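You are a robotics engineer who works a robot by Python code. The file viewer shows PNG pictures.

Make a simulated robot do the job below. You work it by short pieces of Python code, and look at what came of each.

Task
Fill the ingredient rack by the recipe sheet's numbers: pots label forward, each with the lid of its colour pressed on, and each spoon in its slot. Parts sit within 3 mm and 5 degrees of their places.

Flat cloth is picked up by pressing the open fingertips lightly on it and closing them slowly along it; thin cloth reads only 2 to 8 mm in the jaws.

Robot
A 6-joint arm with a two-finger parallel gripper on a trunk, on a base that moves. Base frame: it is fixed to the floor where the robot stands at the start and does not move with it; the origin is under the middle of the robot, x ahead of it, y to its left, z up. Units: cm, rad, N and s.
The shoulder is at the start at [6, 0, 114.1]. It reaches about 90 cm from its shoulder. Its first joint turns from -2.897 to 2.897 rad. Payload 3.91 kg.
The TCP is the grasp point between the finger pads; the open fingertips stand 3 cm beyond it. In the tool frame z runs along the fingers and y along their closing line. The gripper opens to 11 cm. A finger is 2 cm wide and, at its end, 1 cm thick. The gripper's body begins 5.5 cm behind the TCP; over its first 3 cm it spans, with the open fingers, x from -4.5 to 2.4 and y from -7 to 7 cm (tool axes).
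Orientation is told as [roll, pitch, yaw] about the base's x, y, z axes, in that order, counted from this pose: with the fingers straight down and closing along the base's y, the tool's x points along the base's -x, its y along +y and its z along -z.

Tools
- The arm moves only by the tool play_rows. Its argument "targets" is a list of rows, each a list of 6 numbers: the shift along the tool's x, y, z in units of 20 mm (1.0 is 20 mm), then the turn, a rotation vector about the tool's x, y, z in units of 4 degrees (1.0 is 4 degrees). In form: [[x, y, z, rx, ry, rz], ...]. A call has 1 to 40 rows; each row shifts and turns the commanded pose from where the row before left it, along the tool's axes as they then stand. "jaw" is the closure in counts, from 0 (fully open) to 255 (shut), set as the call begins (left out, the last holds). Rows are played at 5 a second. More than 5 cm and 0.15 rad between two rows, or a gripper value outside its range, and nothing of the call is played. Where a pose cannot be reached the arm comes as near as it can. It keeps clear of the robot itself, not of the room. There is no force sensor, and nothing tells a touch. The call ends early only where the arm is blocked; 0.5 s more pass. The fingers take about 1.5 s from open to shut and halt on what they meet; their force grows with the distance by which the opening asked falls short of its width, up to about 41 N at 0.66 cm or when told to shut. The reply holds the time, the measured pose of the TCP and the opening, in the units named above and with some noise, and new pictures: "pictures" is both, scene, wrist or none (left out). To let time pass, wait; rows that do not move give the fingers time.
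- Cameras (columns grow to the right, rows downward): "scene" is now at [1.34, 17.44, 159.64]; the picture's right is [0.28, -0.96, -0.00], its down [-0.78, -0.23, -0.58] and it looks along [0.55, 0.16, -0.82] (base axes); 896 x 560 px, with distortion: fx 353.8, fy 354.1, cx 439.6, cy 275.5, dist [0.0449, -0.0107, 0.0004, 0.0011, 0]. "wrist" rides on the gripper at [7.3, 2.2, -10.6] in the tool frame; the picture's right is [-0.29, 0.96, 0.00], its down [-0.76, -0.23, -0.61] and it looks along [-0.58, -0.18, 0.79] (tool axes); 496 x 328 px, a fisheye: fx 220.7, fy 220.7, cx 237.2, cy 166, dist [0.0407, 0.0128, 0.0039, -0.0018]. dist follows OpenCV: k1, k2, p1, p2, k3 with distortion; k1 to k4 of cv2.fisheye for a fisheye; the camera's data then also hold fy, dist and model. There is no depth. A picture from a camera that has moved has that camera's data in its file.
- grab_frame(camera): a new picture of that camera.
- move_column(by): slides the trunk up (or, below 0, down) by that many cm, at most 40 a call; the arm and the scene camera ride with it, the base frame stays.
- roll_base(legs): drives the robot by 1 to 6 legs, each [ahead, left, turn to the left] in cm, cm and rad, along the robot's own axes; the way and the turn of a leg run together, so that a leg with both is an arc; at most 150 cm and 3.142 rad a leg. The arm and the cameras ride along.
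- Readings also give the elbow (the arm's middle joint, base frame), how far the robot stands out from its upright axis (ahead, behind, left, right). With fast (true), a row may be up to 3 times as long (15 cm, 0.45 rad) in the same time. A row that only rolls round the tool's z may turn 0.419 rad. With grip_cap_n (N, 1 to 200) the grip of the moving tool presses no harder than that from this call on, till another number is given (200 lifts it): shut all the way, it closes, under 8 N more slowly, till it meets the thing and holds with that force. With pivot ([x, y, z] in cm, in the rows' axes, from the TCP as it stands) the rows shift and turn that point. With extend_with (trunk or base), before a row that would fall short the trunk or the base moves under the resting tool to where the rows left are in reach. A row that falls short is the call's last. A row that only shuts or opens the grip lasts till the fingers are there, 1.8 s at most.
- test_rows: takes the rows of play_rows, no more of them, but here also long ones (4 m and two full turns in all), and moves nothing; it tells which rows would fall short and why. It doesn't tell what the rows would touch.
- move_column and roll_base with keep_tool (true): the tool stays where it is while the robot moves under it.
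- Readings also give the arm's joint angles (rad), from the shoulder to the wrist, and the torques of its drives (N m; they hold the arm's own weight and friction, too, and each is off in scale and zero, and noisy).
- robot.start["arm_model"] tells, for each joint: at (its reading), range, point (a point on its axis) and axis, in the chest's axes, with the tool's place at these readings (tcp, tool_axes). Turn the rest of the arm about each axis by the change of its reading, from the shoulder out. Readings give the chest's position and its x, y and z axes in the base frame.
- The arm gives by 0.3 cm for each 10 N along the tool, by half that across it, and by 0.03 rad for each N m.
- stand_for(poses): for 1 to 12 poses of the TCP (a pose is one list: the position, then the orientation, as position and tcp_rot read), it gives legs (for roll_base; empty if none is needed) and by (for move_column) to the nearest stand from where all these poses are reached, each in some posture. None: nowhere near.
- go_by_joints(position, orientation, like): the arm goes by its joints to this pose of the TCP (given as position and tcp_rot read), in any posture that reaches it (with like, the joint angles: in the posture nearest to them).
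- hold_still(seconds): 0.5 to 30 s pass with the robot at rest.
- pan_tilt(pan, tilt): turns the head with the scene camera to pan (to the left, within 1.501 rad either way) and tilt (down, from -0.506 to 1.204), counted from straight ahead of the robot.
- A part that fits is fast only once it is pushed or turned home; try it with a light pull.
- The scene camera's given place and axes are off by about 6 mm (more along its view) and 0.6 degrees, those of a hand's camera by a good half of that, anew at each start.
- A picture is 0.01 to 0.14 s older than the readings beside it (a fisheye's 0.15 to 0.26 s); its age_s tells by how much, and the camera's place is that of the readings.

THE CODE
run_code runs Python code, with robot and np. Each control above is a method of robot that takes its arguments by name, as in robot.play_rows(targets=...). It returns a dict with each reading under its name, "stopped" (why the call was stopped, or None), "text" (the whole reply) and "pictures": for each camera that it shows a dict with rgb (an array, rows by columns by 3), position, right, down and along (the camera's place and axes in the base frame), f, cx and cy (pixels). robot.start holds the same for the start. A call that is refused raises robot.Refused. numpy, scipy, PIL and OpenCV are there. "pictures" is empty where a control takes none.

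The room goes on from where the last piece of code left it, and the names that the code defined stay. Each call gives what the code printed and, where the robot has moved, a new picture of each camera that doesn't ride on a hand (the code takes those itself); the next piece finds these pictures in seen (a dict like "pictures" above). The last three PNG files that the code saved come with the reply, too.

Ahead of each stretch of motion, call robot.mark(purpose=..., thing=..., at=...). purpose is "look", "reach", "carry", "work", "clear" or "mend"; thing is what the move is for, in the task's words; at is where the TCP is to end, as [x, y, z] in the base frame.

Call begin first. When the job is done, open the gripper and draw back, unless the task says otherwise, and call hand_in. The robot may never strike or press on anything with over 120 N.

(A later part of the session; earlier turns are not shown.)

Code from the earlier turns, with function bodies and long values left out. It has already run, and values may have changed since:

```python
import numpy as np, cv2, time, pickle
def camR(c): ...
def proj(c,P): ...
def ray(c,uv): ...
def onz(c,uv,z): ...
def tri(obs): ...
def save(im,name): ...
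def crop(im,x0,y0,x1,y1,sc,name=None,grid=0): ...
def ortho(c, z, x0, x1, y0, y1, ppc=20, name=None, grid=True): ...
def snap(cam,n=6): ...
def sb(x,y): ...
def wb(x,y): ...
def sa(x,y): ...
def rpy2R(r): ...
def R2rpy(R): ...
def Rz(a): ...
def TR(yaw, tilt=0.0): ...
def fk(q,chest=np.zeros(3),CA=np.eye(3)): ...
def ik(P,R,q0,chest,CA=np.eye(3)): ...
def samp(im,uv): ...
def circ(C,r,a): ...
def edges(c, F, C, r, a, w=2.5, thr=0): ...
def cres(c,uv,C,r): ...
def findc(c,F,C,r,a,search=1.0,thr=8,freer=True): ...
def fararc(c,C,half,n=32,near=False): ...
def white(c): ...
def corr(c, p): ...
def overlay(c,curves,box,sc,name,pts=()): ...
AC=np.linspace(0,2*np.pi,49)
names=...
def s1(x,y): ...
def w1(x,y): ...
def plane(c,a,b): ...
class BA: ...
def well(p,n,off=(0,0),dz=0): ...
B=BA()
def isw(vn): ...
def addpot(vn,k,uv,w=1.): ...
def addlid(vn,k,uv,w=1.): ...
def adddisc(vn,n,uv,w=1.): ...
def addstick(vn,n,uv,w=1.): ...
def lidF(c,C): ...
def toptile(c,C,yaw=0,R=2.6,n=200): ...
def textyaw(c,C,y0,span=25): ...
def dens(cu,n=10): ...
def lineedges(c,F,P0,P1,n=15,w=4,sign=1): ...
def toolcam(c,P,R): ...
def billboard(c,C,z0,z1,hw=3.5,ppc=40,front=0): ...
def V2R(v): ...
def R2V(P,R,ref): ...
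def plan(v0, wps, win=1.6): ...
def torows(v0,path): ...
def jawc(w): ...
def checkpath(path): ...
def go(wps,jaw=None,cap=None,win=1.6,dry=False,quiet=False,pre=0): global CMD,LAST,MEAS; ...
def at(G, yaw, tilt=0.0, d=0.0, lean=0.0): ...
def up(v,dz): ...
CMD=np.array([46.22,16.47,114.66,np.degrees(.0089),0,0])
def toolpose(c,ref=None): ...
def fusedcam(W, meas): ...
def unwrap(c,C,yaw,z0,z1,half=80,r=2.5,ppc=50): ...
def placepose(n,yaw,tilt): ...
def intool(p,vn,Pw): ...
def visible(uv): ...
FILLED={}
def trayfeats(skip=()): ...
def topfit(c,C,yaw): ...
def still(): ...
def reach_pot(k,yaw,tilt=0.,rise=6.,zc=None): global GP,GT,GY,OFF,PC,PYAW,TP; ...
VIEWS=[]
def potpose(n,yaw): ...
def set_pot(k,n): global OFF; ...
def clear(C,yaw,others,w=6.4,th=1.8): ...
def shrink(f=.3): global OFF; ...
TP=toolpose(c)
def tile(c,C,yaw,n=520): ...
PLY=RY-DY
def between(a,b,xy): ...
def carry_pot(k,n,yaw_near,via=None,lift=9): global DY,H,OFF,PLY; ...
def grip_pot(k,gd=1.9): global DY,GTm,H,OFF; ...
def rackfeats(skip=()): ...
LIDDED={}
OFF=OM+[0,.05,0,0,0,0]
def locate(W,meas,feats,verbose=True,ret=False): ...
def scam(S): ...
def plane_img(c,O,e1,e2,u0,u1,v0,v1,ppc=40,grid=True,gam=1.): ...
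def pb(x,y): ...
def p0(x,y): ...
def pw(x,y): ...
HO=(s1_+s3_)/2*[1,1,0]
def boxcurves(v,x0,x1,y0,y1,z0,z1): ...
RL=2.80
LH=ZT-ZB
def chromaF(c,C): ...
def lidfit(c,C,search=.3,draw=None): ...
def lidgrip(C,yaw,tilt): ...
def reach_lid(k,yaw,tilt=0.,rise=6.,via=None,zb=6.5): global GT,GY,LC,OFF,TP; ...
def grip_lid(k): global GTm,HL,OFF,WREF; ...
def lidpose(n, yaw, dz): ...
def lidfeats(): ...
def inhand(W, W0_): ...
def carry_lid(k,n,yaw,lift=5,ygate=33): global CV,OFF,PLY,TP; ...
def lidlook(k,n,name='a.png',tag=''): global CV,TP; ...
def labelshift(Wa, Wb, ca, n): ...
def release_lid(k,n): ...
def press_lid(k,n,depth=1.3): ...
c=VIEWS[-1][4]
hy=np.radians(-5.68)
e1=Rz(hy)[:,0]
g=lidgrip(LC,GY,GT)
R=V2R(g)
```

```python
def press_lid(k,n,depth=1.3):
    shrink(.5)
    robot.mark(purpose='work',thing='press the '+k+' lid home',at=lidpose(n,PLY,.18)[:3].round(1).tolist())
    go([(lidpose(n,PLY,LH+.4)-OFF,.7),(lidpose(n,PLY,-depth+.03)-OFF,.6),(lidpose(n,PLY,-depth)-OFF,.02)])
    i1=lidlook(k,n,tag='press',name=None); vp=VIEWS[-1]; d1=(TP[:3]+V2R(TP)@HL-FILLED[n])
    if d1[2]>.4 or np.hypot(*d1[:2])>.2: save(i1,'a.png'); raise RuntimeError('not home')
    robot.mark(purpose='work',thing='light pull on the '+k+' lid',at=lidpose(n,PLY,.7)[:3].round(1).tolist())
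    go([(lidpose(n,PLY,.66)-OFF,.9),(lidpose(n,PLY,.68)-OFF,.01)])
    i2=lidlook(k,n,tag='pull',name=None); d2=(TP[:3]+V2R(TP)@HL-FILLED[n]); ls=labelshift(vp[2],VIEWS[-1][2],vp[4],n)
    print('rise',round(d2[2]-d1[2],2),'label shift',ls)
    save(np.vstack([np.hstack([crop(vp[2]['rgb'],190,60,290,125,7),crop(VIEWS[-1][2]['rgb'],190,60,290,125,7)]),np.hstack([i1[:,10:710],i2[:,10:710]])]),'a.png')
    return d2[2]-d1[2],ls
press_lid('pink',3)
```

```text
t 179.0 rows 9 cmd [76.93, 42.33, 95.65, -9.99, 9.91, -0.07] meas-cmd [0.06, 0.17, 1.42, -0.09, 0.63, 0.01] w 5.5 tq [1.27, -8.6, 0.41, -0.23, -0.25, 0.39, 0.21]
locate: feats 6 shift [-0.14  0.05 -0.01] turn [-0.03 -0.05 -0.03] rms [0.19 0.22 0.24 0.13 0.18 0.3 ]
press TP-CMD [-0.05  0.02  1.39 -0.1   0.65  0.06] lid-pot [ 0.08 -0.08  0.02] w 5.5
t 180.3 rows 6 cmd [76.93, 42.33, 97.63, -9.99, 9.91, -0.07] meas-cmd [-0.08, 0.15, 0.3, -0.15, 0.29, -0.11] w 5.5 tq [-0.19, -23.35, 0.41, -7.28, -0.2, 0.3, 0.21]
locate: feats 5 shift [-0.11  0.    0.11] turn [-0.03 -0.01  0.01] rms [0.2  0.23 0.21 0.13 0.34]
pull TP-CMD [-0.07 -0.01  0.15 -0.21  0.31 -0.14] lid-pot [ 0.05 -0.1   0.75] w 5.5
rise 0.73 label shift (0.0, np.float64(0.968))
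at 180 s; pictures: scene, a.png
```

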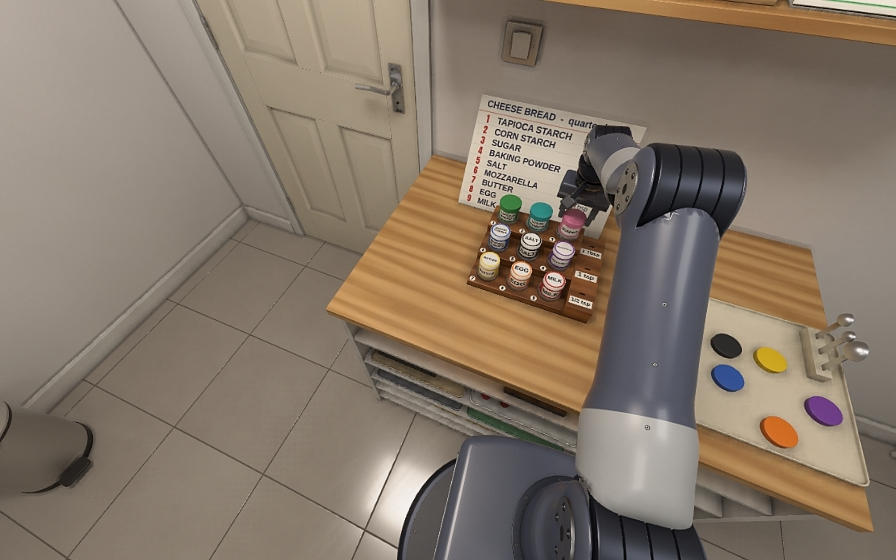

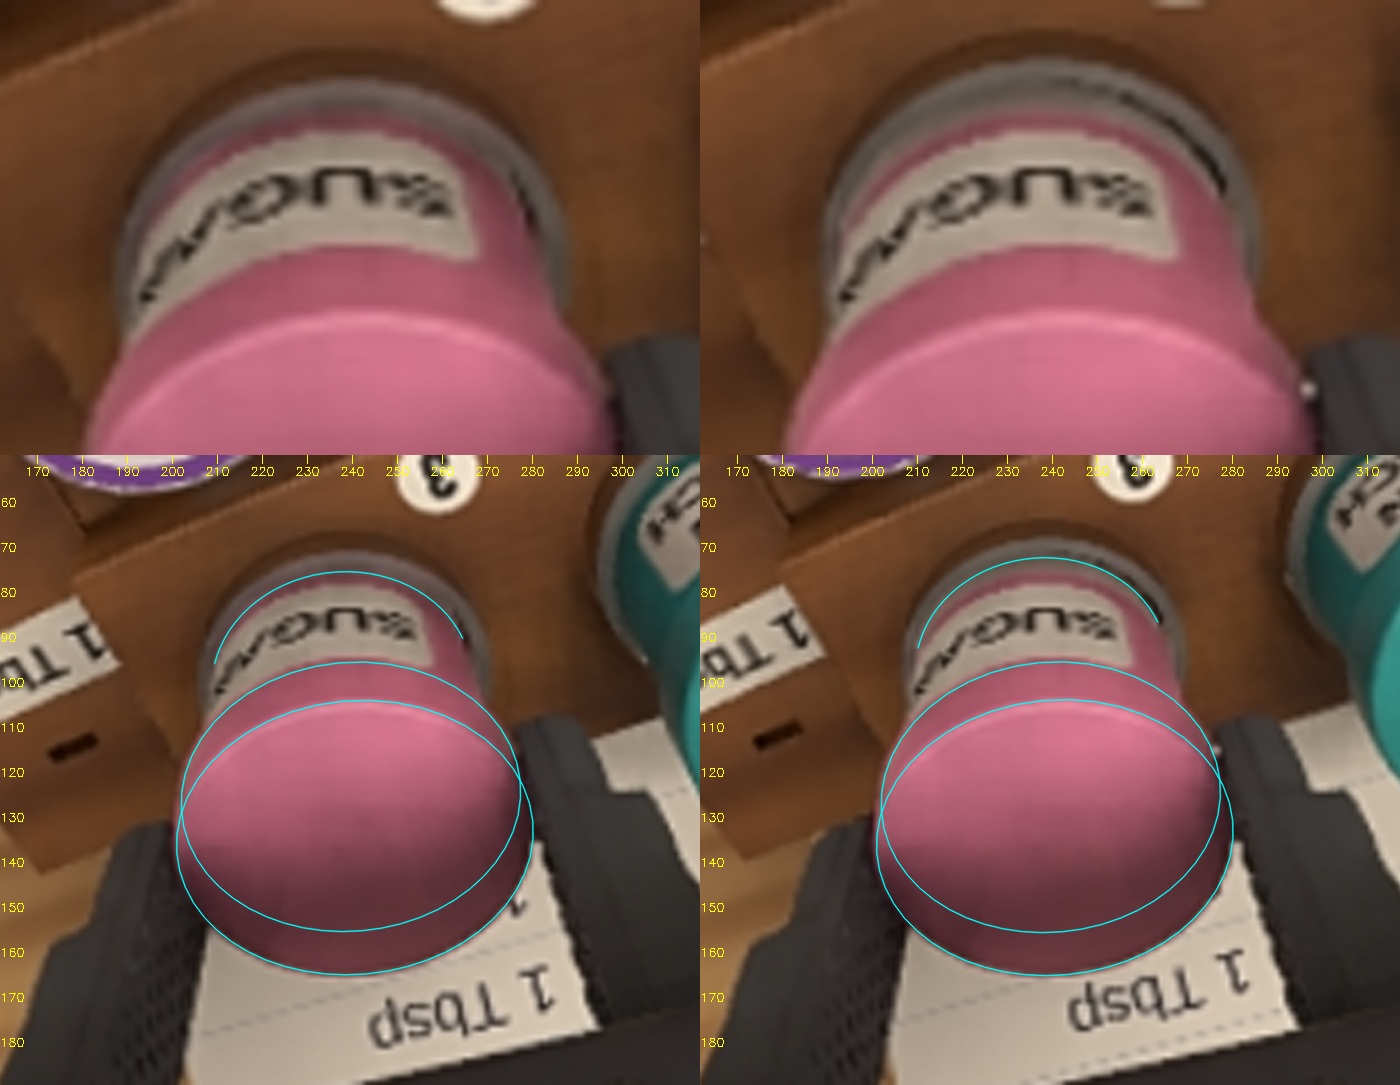

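```python
def release_lid(k,n):
    vp=[v for v in VIEWS if v[0]=='lpress'][-1]; tp=toolpose(vp[4]); d1=(tp[:3]+V2R(tp)@HL-FILLED[n])[2]
    robot.mark(purpose='work',thing='seat the '+names[k]+' pot',at=lidpose(n,PLY,d1)[:3].round(1).tolist())
    go([(lidpose(n,PLY,d1-.25)-OFF,.6)],quiet=True)
    robot.mark(purpose='clear',thing=k+' lid',at=up(CMD,3.5)[:3].round(1).tolist())
    go([],jaw=jawc(6.8))
    W=snap('wrist',5); c=locate(W,MEAS,[f for f in lidfeats() if np.linalg.norm(f[1]-FILLED[n])>1]); VIEWS.append(('lset',k,W,MEAS.copy(),c))
    C=FILLED[n]+[0,0,.15]; LIDDED[n]=C
    overlay(c,[circ(C,RL,AC),circ(C-[0,0,LH],RL,AC)],(160,50,320,190),4.5,'b.png')
release_lid('pink',3)
reach_lid('blue',-10,0,rise=3.5)
```

```text
t 181.9 rows 1 cmd [76.93, 42.33, 96.72, -9.99, 9.91, -0.07] meas-cmd [-0.03, -0.01, 0.05, -0.03, 0.12, 0.29] w 6.82 tq [-0.5, -23.71, 0.3, -6.99, -0.04, -0.22, 0.21]
locate: feats 6 shift [-0.11 -0.   -0.05] turn [ 0.03 -0.02 -0.02] rms [0.23 0.22 0.18 0.13 0.19 0.29]
t 186.2 rows 16 cmd [51.86, 4.73, 88.37, -10.0, 0.05, 0.03] meas-cmd [-0.21, 0.24, 0.09, 0.03, 0.24, -0.14] w 6.82 tq [-0.25, -21.76, 0.43, -5.13, 0.0, 0.02, 0.18]
locate: feats 4 shift [-0.09  0.07  0.04] turn [-0.07 -0.05 -0.03] rms [0.41 0.23 0.43 0.24]
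OFF [-0.18  0.07  0.08 -0.02  0.23 -0.12] lid d [-0.04  0.01  0.  ] 2.737 0.21 30 28
at 186 s; pictures: scene, b.png, a.png
```

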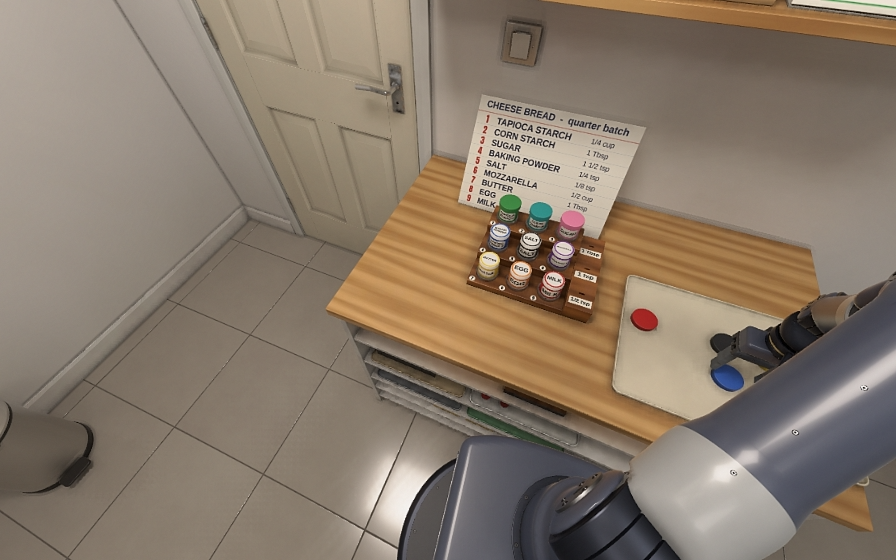

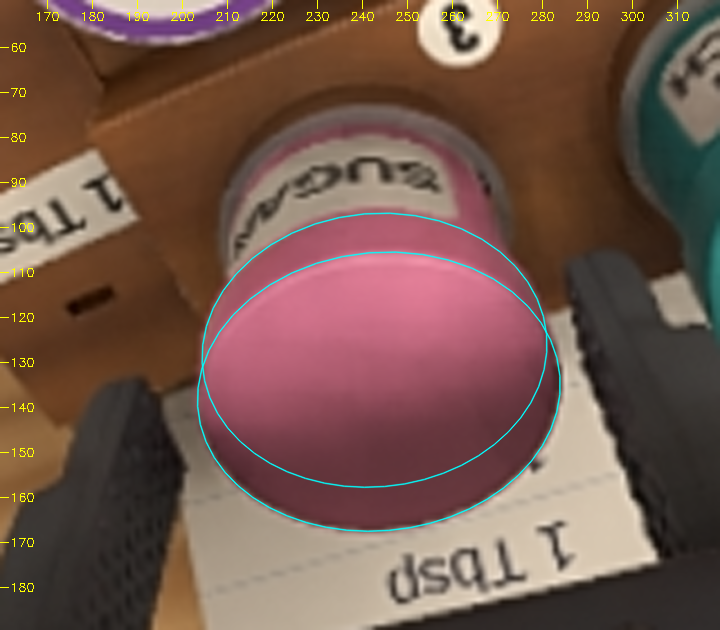

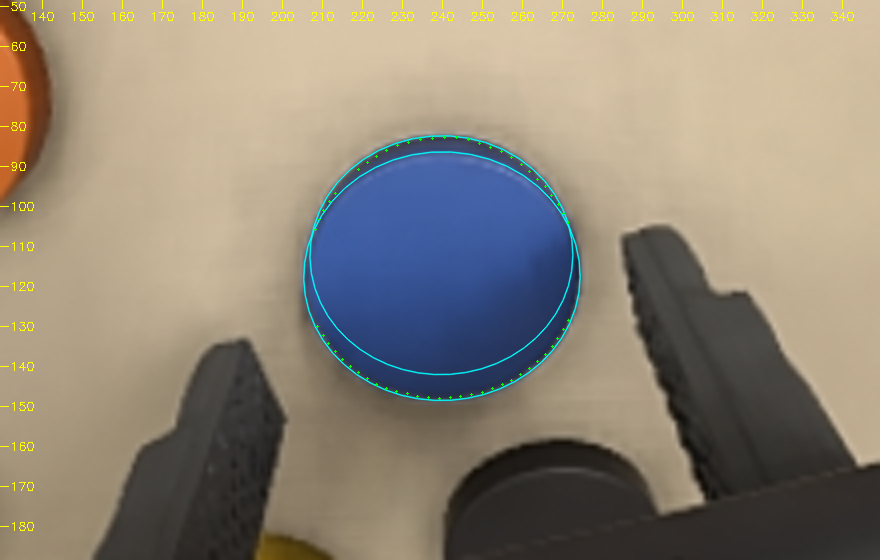

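```python
OM=np.array([-.11,.04,.07,0,-.03,-.03])
grip_lid('blue'); carry_lid('blue',4,-5)
```

```text
t 188.5 rows 2 cmd [51.85, 4.74, 85.36, -9.99, -0.07, 0.07] meas-cmd [0.07, 0.11, -0.02, 0.02, -0.21, -0.01] w 5.51 tq [-0.28, -20.82, 0.24, -5.66, 0.11, -0.26, 0.14]
locate: feats 3 shift [-0.07  0.06  0.01] turn [ 0.   -0.05  0.07] rms [0.15 0.11 0.15]
grip OFF [-0.01  0.09  0.   -0.07 -0.21 -0.13] HL [0.08 0.   2.01] moved [0.04 0.06 0.  ] 2.745 0.2 25 24
t 193.2 rows 19 cmd [70.95, 58.82, 96.31, -5.0, -0.26, -0.03] meas-cmd [-0.18, 0.18, -0.02, 0.02, -0.2, 0.21] w 5.51 tq [0.16, -25.0, 0.29, -7.14, 0.05, 0.03, 0.12]
locate: feats 11 shift [-0.03  0.17 -0.04] turn [-0.07  0.04  0.01] rms [0.15 0.16 0.14 0.14 0.17 0.17 0.14 0.11 0.21 0.09 0.09]
OFF [-0.07  0.12  0.15  0.   -0.1   0.08] lid-pot [0.04 0.03 2.21] tilt err [-0.07  0.11] w 5.51
at 193 s; pictures: scene, b.png, a.png
```

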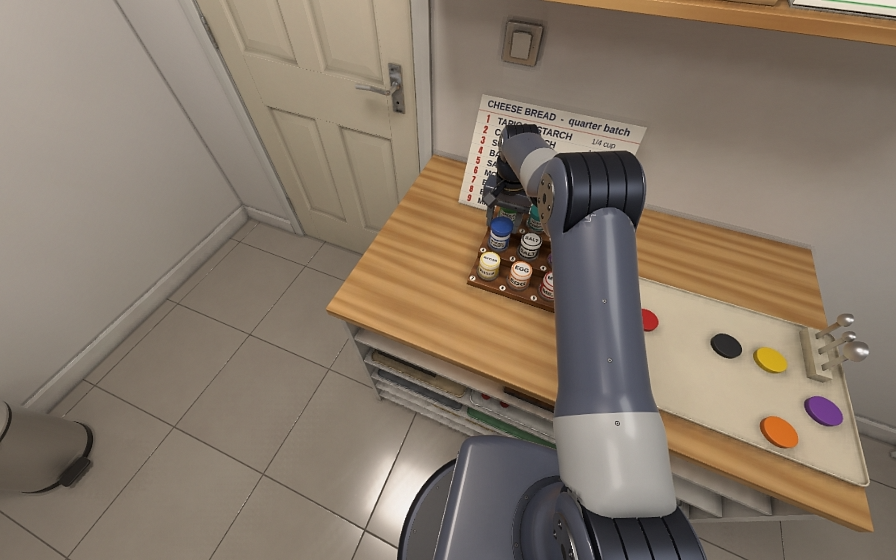

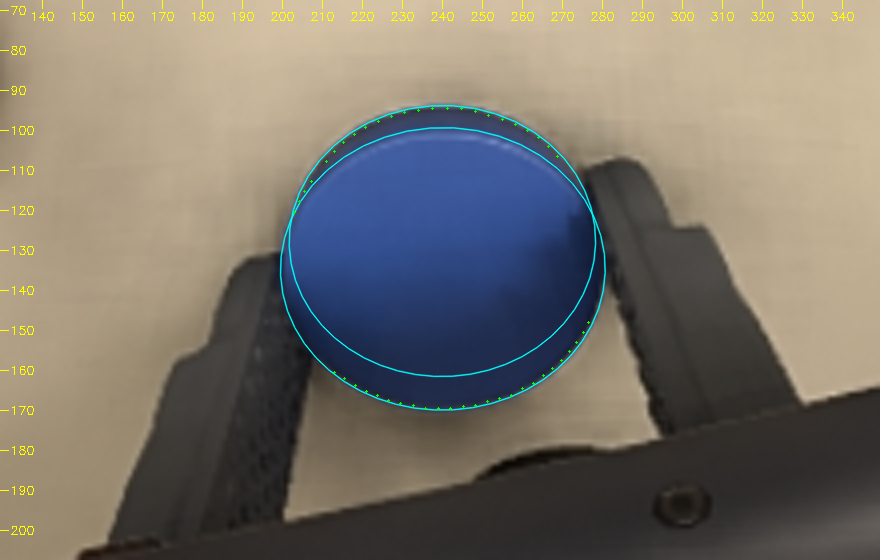

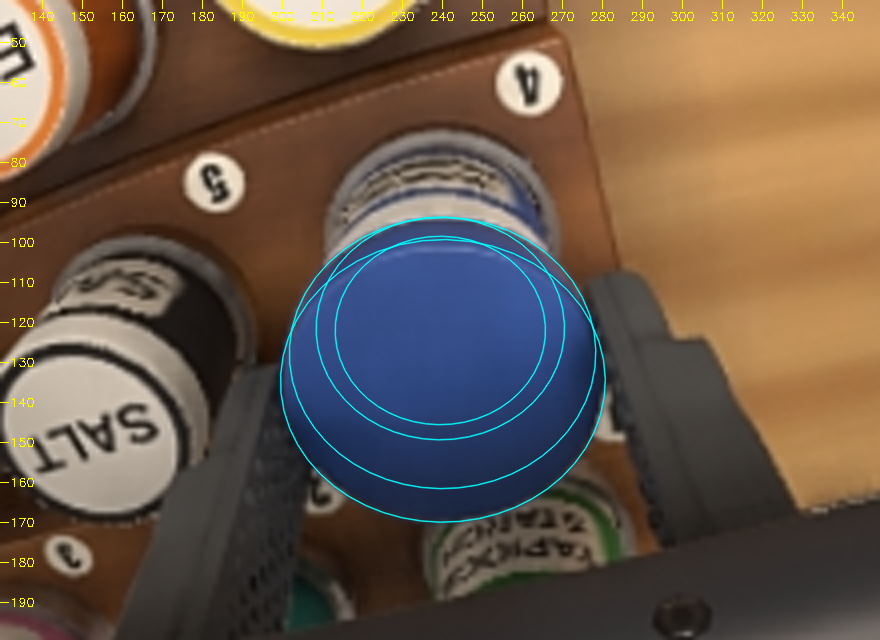

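```python
press_lid('blue',4)
```

```text
t 195.2 rows 9 cmd [70.93, 58.83, 92.84, -5.0, -0.22, -0.09] meas-cmd [-0.06, 0.19, 1.47, 0.07, 0.33, -0.08] w 5.51 tq [0.36, -8.63, 0.46, -1.21, -0.25, -1.07, 0.18]
locate: feats 13 shift [-0.1   0.07 -0.03] turn [-0.03  0.01  0.06] rms [0.23 0.22 0.18 0.13 0.1  0.15 0.1  0.25 0.12 0.1  0.23 0.1  0.08]
press TP-CMD [-0.08  0.06  1.6  -0.01  0.29 -0.13] lid-pot [ 0.02 -0.02  0.19] w 5.51
t 196.5 rows 6 cmd [70.93, 58.83, 94.82, -5.0, -0.22, -0.09] meas-cmd [0.02, 0.24, 0.22, 0.02, 0.22, -0.14] w 5.51 tq [0.57, -25.03, 0.39, -7.15, -0.28, 0.1, 0.17]
locate: feats 13 shift [-0.17  0.   -0.01] turn [ 0.01 -0.04  0.02] rms [0.18 0.2  0.17 0.15 0.14 0.19 0.08 0.17 0.15 0.12 0.22 0.09 0.11]
pull TP-CMD [-0.08  0.04  0.22 -0.01  0.16 -0.17] lid-pot [ 0.02 -0.03  0.79] w 5.51
rise 0.6 label shift (0.0, np.float64(0.95))
at 197 s; pictures: scene, a.png
```

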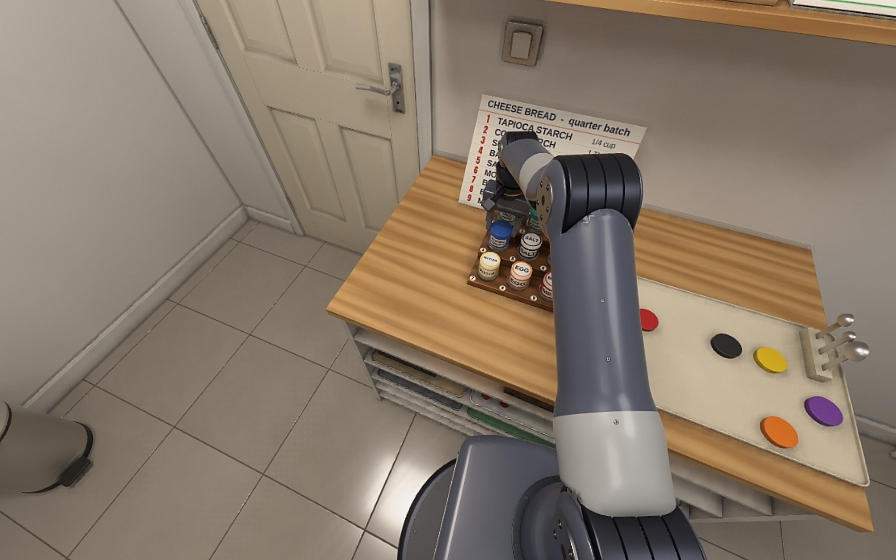

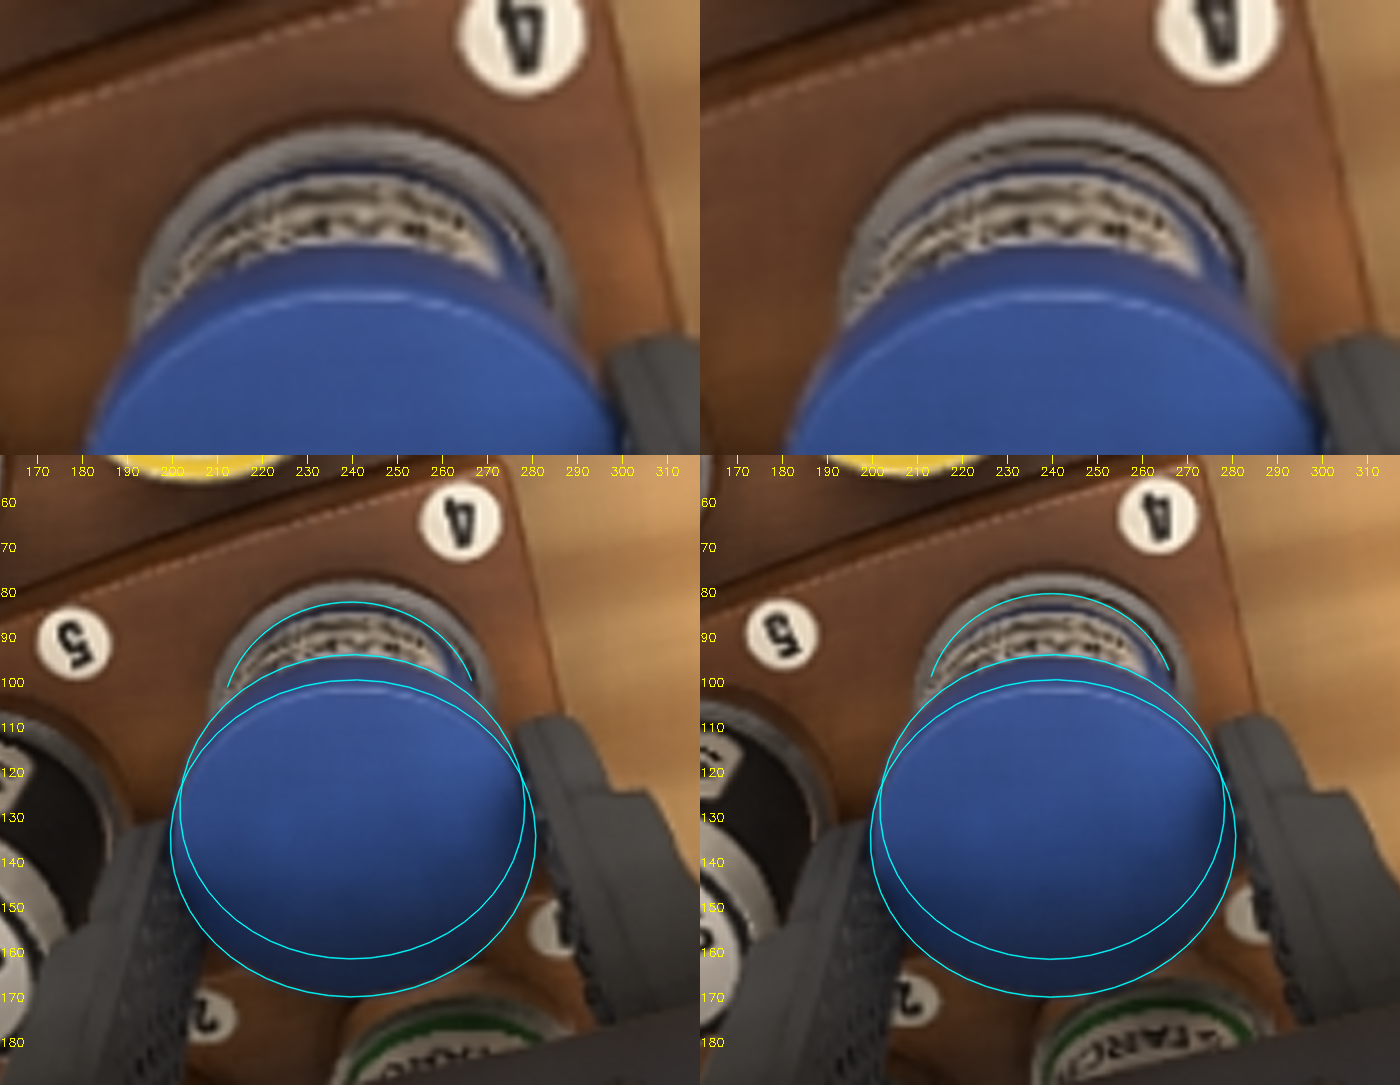

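```python
release_lid('blue',4)
reach_lid('black',-10,0,rise=3.7,via=(65.7,34,97.3))
```

```text
t 198.0 rows 1 cmd [70.93, 58.83, 94.08, -5.0, -0.22, -0.09] meas-cmd [-0.24, 0.05, 0.11, 0.02, 0.1, -0.03] w 6.8 tq [-0.44, -25.15, 0.18, -6.87, -0.07, -0.02, 0.18]
locate: feats 13 shift [-0.05  0.09 -0.01] turn [ 0.   -0.01  0.06] rms [0.2  0.17 0.15 0.12 0.14 0.13 0.1  0.21 0.13 0.1  0.19 0.11 0.08]
t 202.4 rows 18 cmd [59.79, 3.95, 88.32, -10.0, 0.03, 0.03] meas-cmd [-0.11, 0.3, -0.02, 0.09, -0.03, -0.32] w 6.8 tq [-0.15, -24.05, 0.26, -6.14, -0.05, 0.02, 0.18]
locate: feats 3 shift [-0.23  0.06  0.07] turn [-0.03 -0.13 -0.03] rms [0.24 0.19 0.21]
OFF [-0.13 -0.03 -0.05  0.02  0.01 -0.24] lid d [-0.    0.03  0.  ] 2.794 0.16 30 30
at 202 s; pictures: scene, b.png, a.png
```

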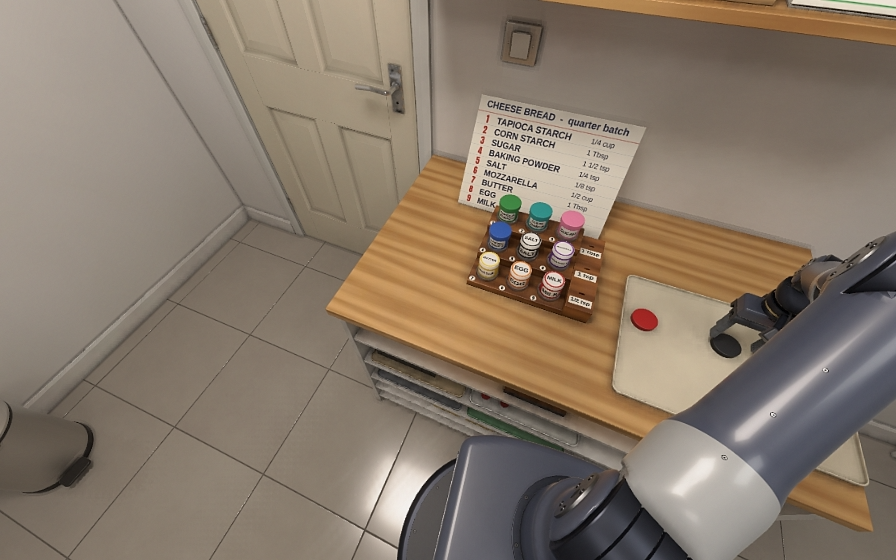

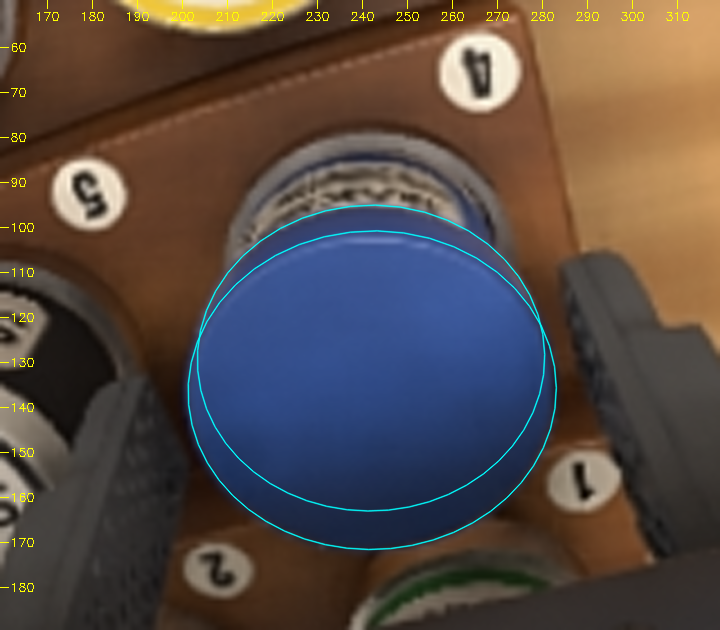

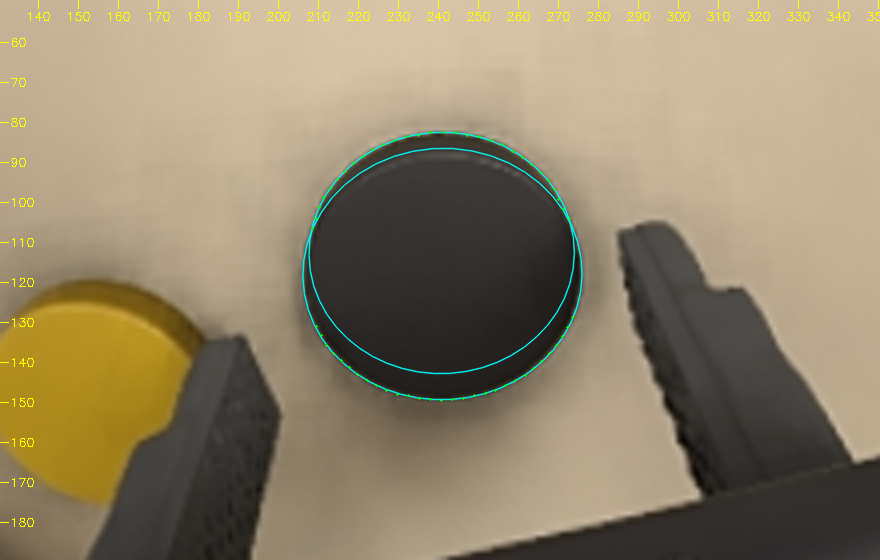

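```python
grip_lid('black'); carry_lid('black',5,-5)
```

```text
t 204.5 rows 2 cmd [59.8, 4.01, 85.42, -10.01, 0.01, 0.12] meas-cmd [-0.2, 0.23, 0.19, 0.15, 0.16, -0.06] w 5.53 tq [-0.28, -22.33, 0.4, -5.1, -0.01, 0.44, 0.17]
locate: feats 2 shift [-0.03  0.04  0.1 ] turn [-0.04 -0.06  0.04] rms [0.29 0.12]
grip OFF [-0.14  0.13  0.08  0.06  0.2  -0.07] HL [-0.05  0.    2.14] moved [0.04 0.11 0.  ] 2.795 0.17 26 26
t 208.7 rows 17 cmd [70.14, 50.9, 96.44, -5.0, 0.24, 0.07] meas-cmd [-0.15, 0.06, 0.29, 0.07, 0.1, 0.04] w 5.53 tq [0.04, -23.12, 0.41, -7.12, 0.11, 0.1, 0.13]
locate: feats 10 shift [ 0.09  0.07 -0.01] turn [ 0.   -0.    0.04] rms [0.23 0.23 0.12 0.15 0.13 0.14 0.17 0.17 0.09 0.32]
OFF [-0.06  0.08  0.3  -0.02  0.02 -0.02] lid-pot [ 0.05 -0.01  2.36] tilt err [0.05 0.01] w 5.53
at 209 s; pictures: scene, b.png, a.png
```

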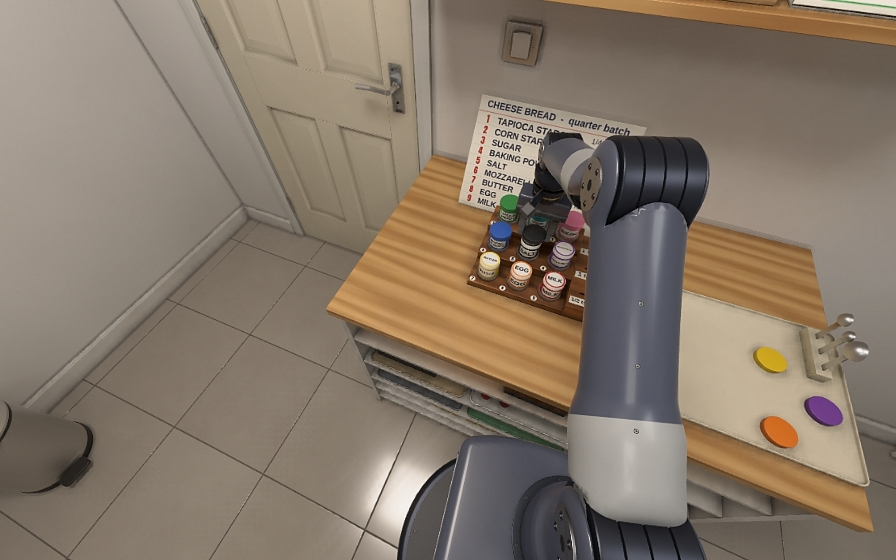

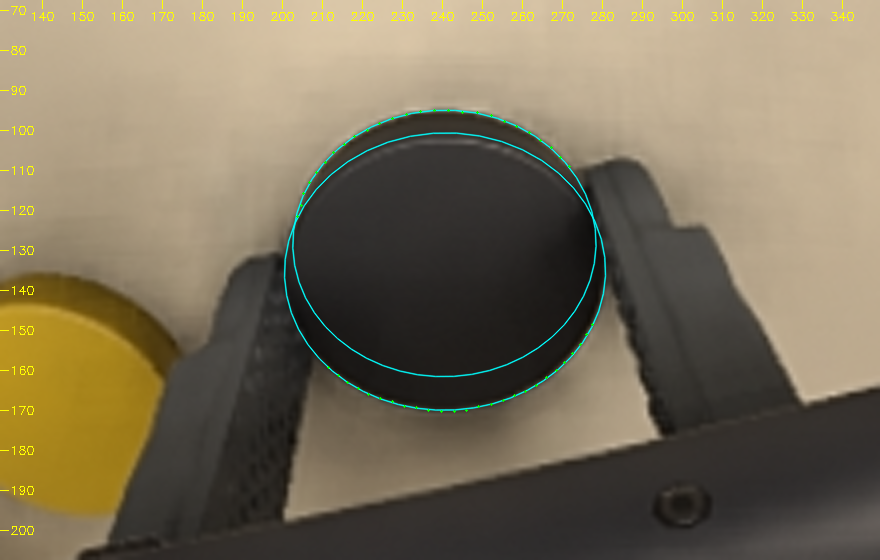

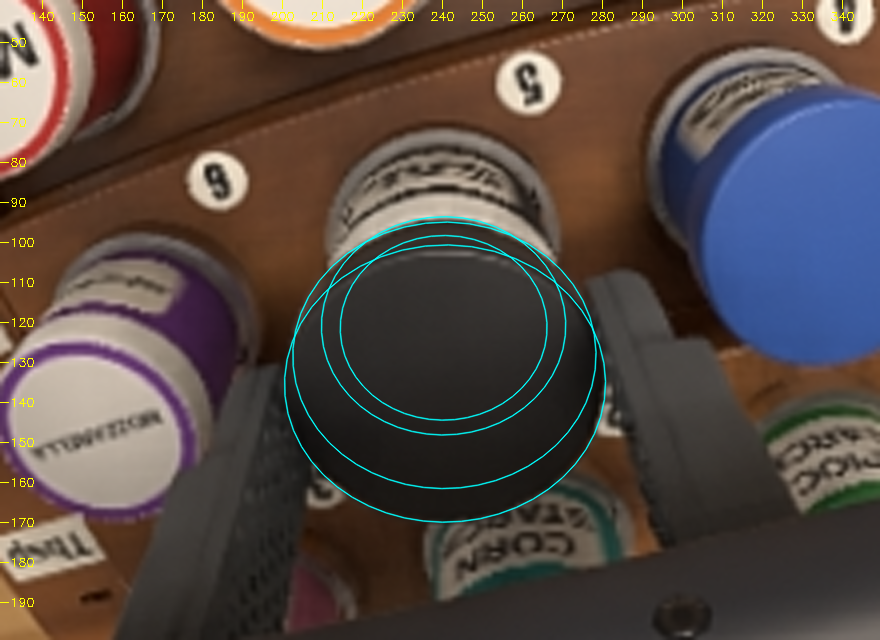

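```python
press_lid('black',5)
```

```text
t 210.8 rows 9 cmd [70.12, 50.93, 92.89, -4.99, 0.22, 0.07] meas-cmd [-0.06, 0.24, 1.63, -0.05, 0.3, -0.12] w 5.53 tq [0.55, -7.13, 0.36, -0.94, -0.21, -1.2, 0.15]
locate: feats 12 shift [-0.11  0.09  0.05] turn [-0.13 -0.01 -0.04] rms [0.21 0.24 0.16 0.15 0.13 0.12 0.13 0.12 0.21 0.08 0.07 0.31]
press TP-CMD [-0.05  0.06  1.65 -0.04  0.35 -0.12] lid-pot [0.06 0.   0.16] w 5.53
t 212.0 rows 6 cmd [70.12, 50.93, 94.87, -4.99, 0.22, 0.07] meas-cmd [-0.06, 0.23, 0.24, 0.01, 0.01, -0.07] w 5.53 tq [-0.19, -23.89, 0.38, -6.64, 0.03, 0.02, 0.17]
locate: feats 12 shift [-0.05  0.03  0.03] turn [-0.   -0.06 -0.04] rms [0.19 0.17 0.19 0.15 0.15 0.16 0.14 0.14 0.22 0.15 0.09 0.34]
pull TP-CMD [-0.03  0.04  0.17 -0.07 -0.    0.01] lid-pot [ 0.06 -0.02  0.67] w 5.53
rise 0.5 label shift (0.0, np.float64(0.986))
at 212 s; pictures: scene, a.png
```

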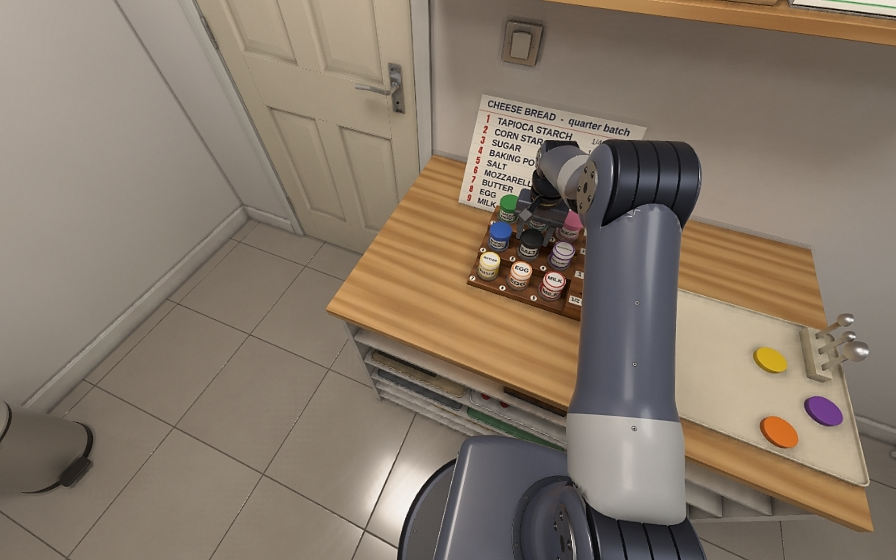

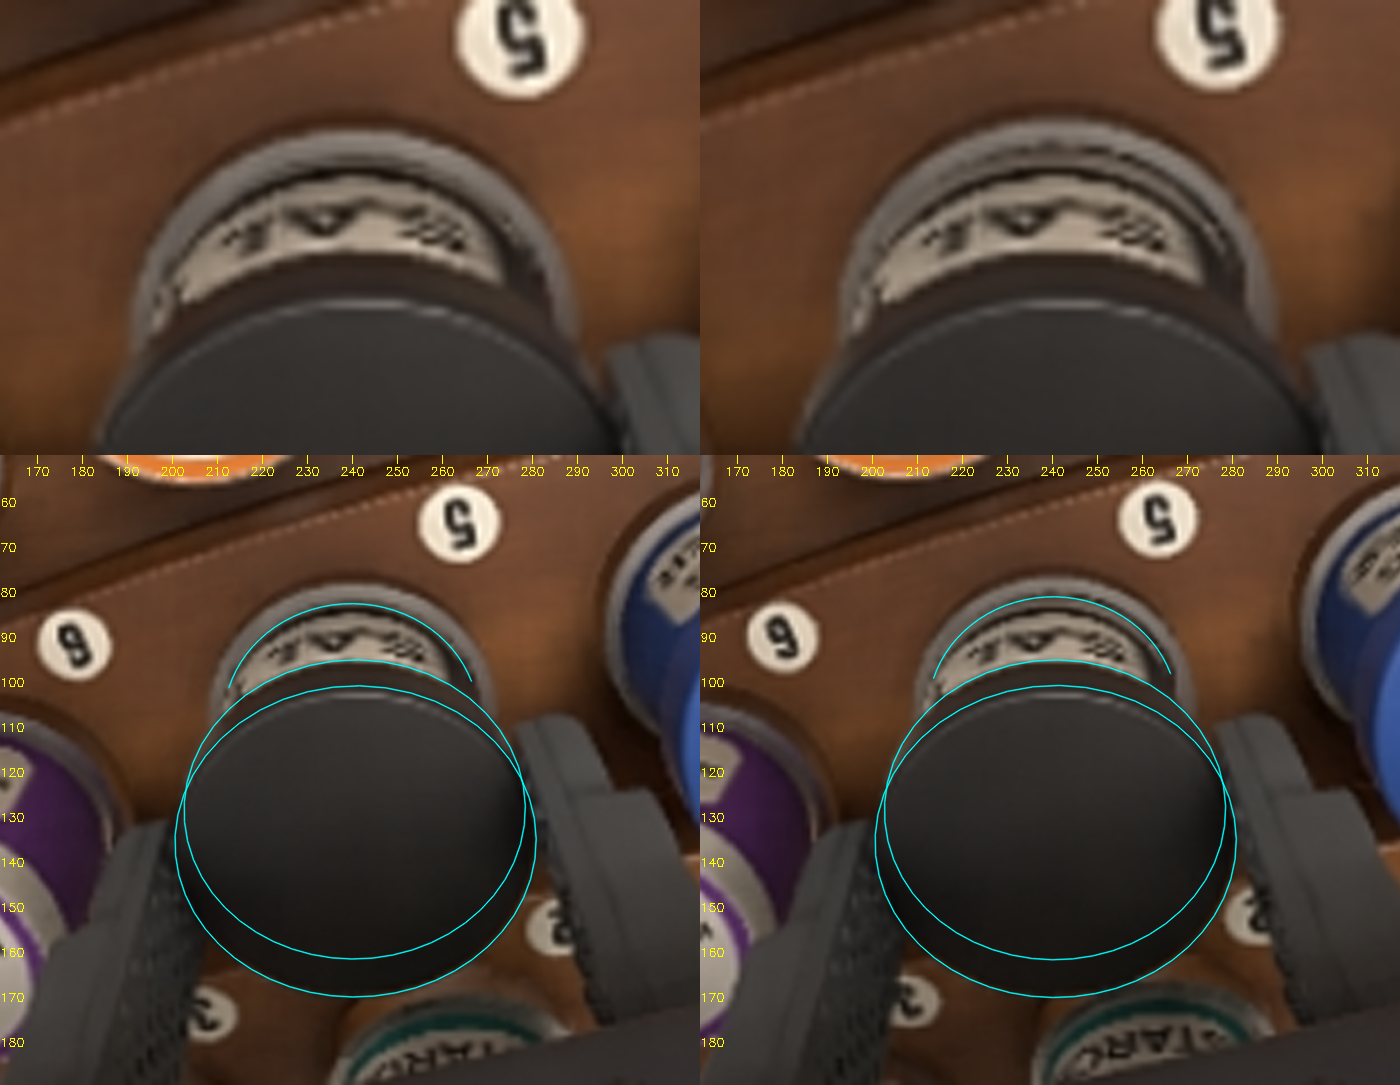

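```python
release_lid('black',5)
reach_lid('purple',-5.7,0,rise=3.7,via=(64.5,34,97.3))
```

```text
t 213.6 rows 1 cmd [70.12, 50.93, 94.11, -4.99, 0.22, 0.07] meas-cmd [-0.04, 0.13, 0.06, -0.05, 0.24, 0.05] w 6.81 tq [0.02, -23.93, 0.37, -6.57, 0.05, 0.03, 0.11]
locate: feats 11 shift [ 0.02  0.06 -0.06] turn [-0.05 -0.03  0.01] rms [0.21 0.17 0.23 0.15 0.15 0.13 0.11 0.2  0.15 0.08 0.38]
t 218.5 rows 20 cmd [50.23, -12.02, 88.32, -5.7, 0.03, 0.03] meas-cmd [-0.06, 0.28, -0.13, 0.2, 0.08, -0.14] w 6.81 tq [-0.41, -24.45, 0.4, -7.06, 0.02, 0.16, 0.19]
locate: feats 0 shift [0. 0. 0.] turn [0. 0. 0.] rms []
OFF [-0.12  0.23 -0.08  0.22  0.02 -0.15] lid d [0.04 0.25 0.  ] 2.751 0.27 30 29
at 219 s; pictures: scene, b.png, a.png
```

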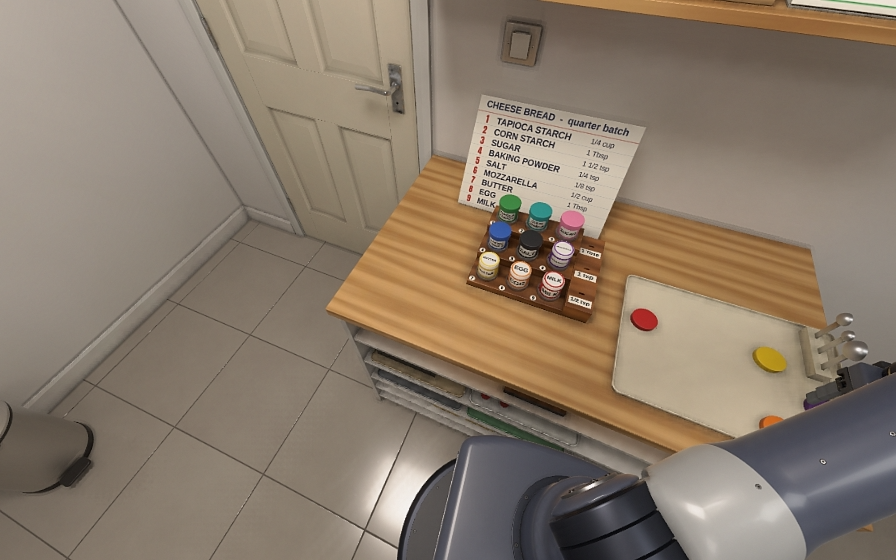

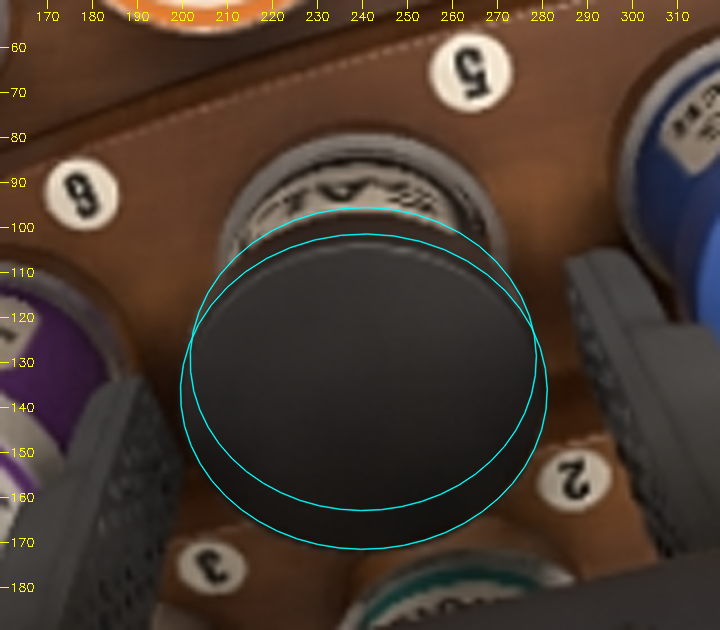

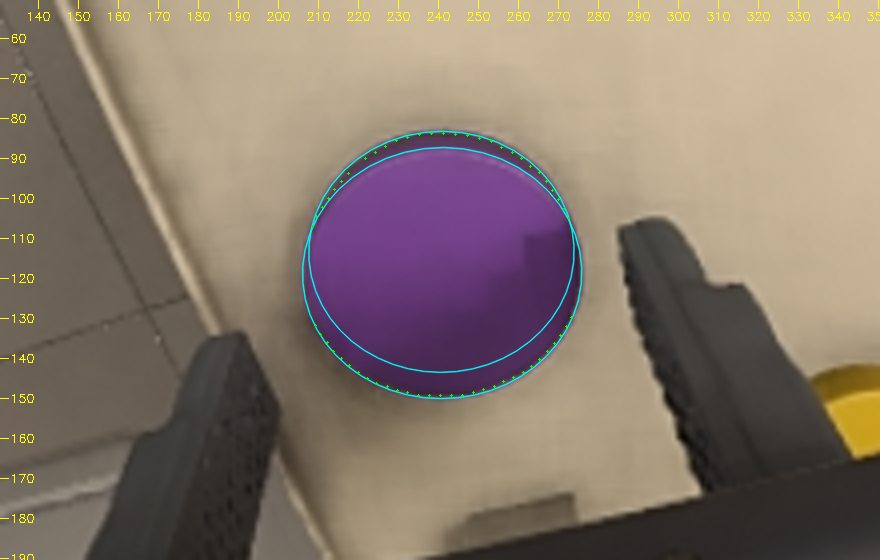

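```python
d=LC[:2]-B.p['Lpurple']; LC[:2]-=d; OFF[:2]-=d
grip_lid('purple'); carry_lid('purple',6,-5,lift=6)
```

```text
t 220.7 rows 2 cmd [50.26, -11.99, 85.43, -5.79, 0.01, 0.08] meas-cmd [-0.14, 0.21, -0.02, -0.12, -0.07, -0.02] w 5.54 tq [-0.08, -25.14, 0.47, -6.71, 0.02, 0.08, 0.14]
locate: feats 0 shift [0. 0. 0.] turn [0. 0. 0.] rms []
grip OFF [-0.05  0.15 -0.01 -0.13 -0.07  0.  ] HL [ 0.13 -0.02  2.08] moved [-0.05  0.13  0.  ] 2.764 0.2 25 22
t 225.7 rows 19 cmd [69.68, 42.9, 96.37, -5.0, -0.03, 0.11] meas-cmd [-0.02, 0.19, 0.19, 0.07, 0.26, 0.01] w 5.54 tq [0.27, -22.95, 0.33, -6.98, 0.02, 0.18, 0.1]
locate: feats 9 shift [-0.07  0.01  0.07] turn [-0.01 -0.1   0.03] rms [0.26 0.27 0.17 0.19 0.11 0.13 0.12 0.21 0.32]
OFF [-0.04  0.07  0.11 -0.08  0.28 -0.01] lid-pot [ 0.08 -0.02  2.17] tilt err [0.31 0.02] w 5.54
at 226 s; pictures: scene, b.png, a.png
```

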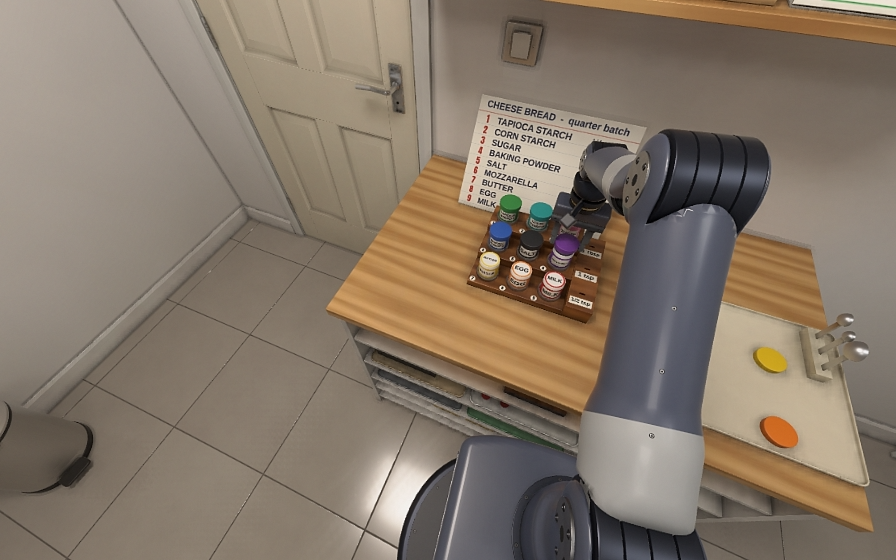

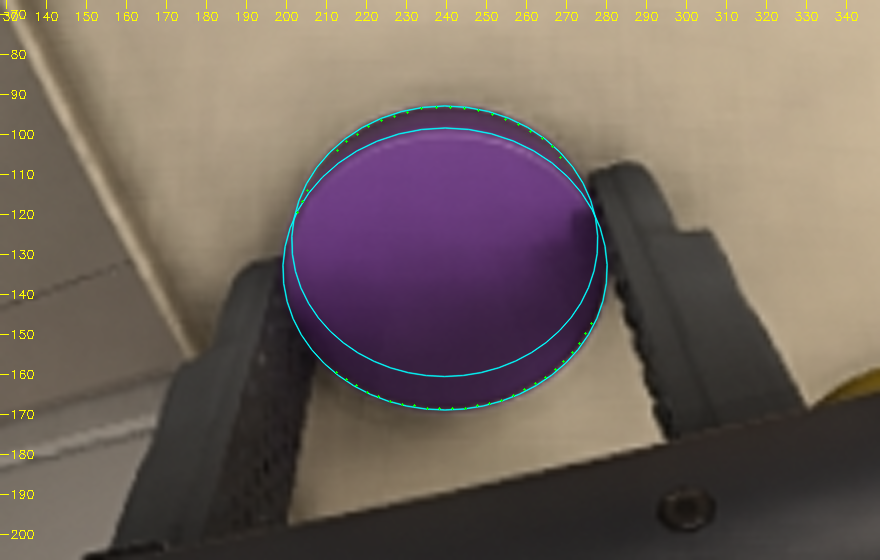

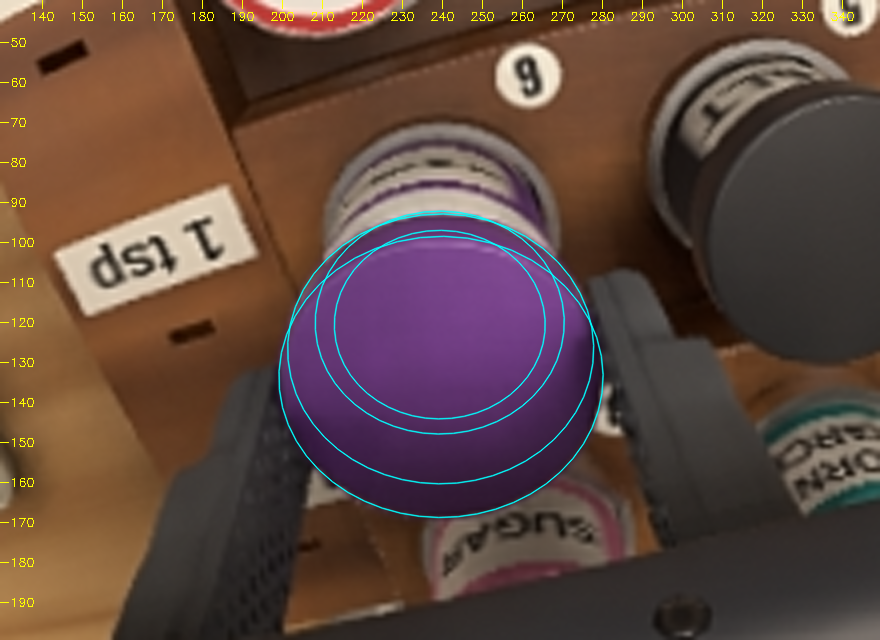

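```python
press_lid('purple',6)
```

```text
t 227.5 rows 9 cmd [69.65, 42.93, 92.92, -4.96, -0.18, 0.1] meas-cmd [0.04, 0.21, 1.57, 0.03, 0.3, -0.04] w 5.54 tq [-0.51, -6.97, 0.3, -1.1, -0.03, -1.15, 0.2]
locate: feats 9 shift [-0.11 -0.01 -0.02] turn [ 0.03 -0.12 -0.  ] rms [0.19 0.26 0.24 0.15 0.12 0.14 0.12 0.24 0.35]
press TP-CMD [-0.03  0.05  1.52 -0.12  0.29 -0.08] lid-pot [ 0.05 -0.01  0.13] w 5.54
t 228.8 rows 6 cmd [69.65, 42.93, 94.9, -4.96, -0.18, 0.1] meas-cmd [0.08, 0.2, -0.04, -0.08, 0.24, -0.27] w 5.54 tq [1.19, -24.34, 0.41, -6.97, -0.43, -0.15, 0.12]
locate: feats 9 shift [-0.13  0.04  0.04] turn [-0.02 -0.11 -0.03] rms [0.26 0.27 0.2  0.15 0.1  0.11 0.11 0.23 0.34]
pull TP-CMD [ 0.03  0.03 -0.02 -0.13  0.15 -0.22] lid-pot [ 0.11 -0.02  0.57] w 5.54
rise 0.44 label shift (0.0, np.float64(0.976))
at 229 s; pictures: scene, a.png
```

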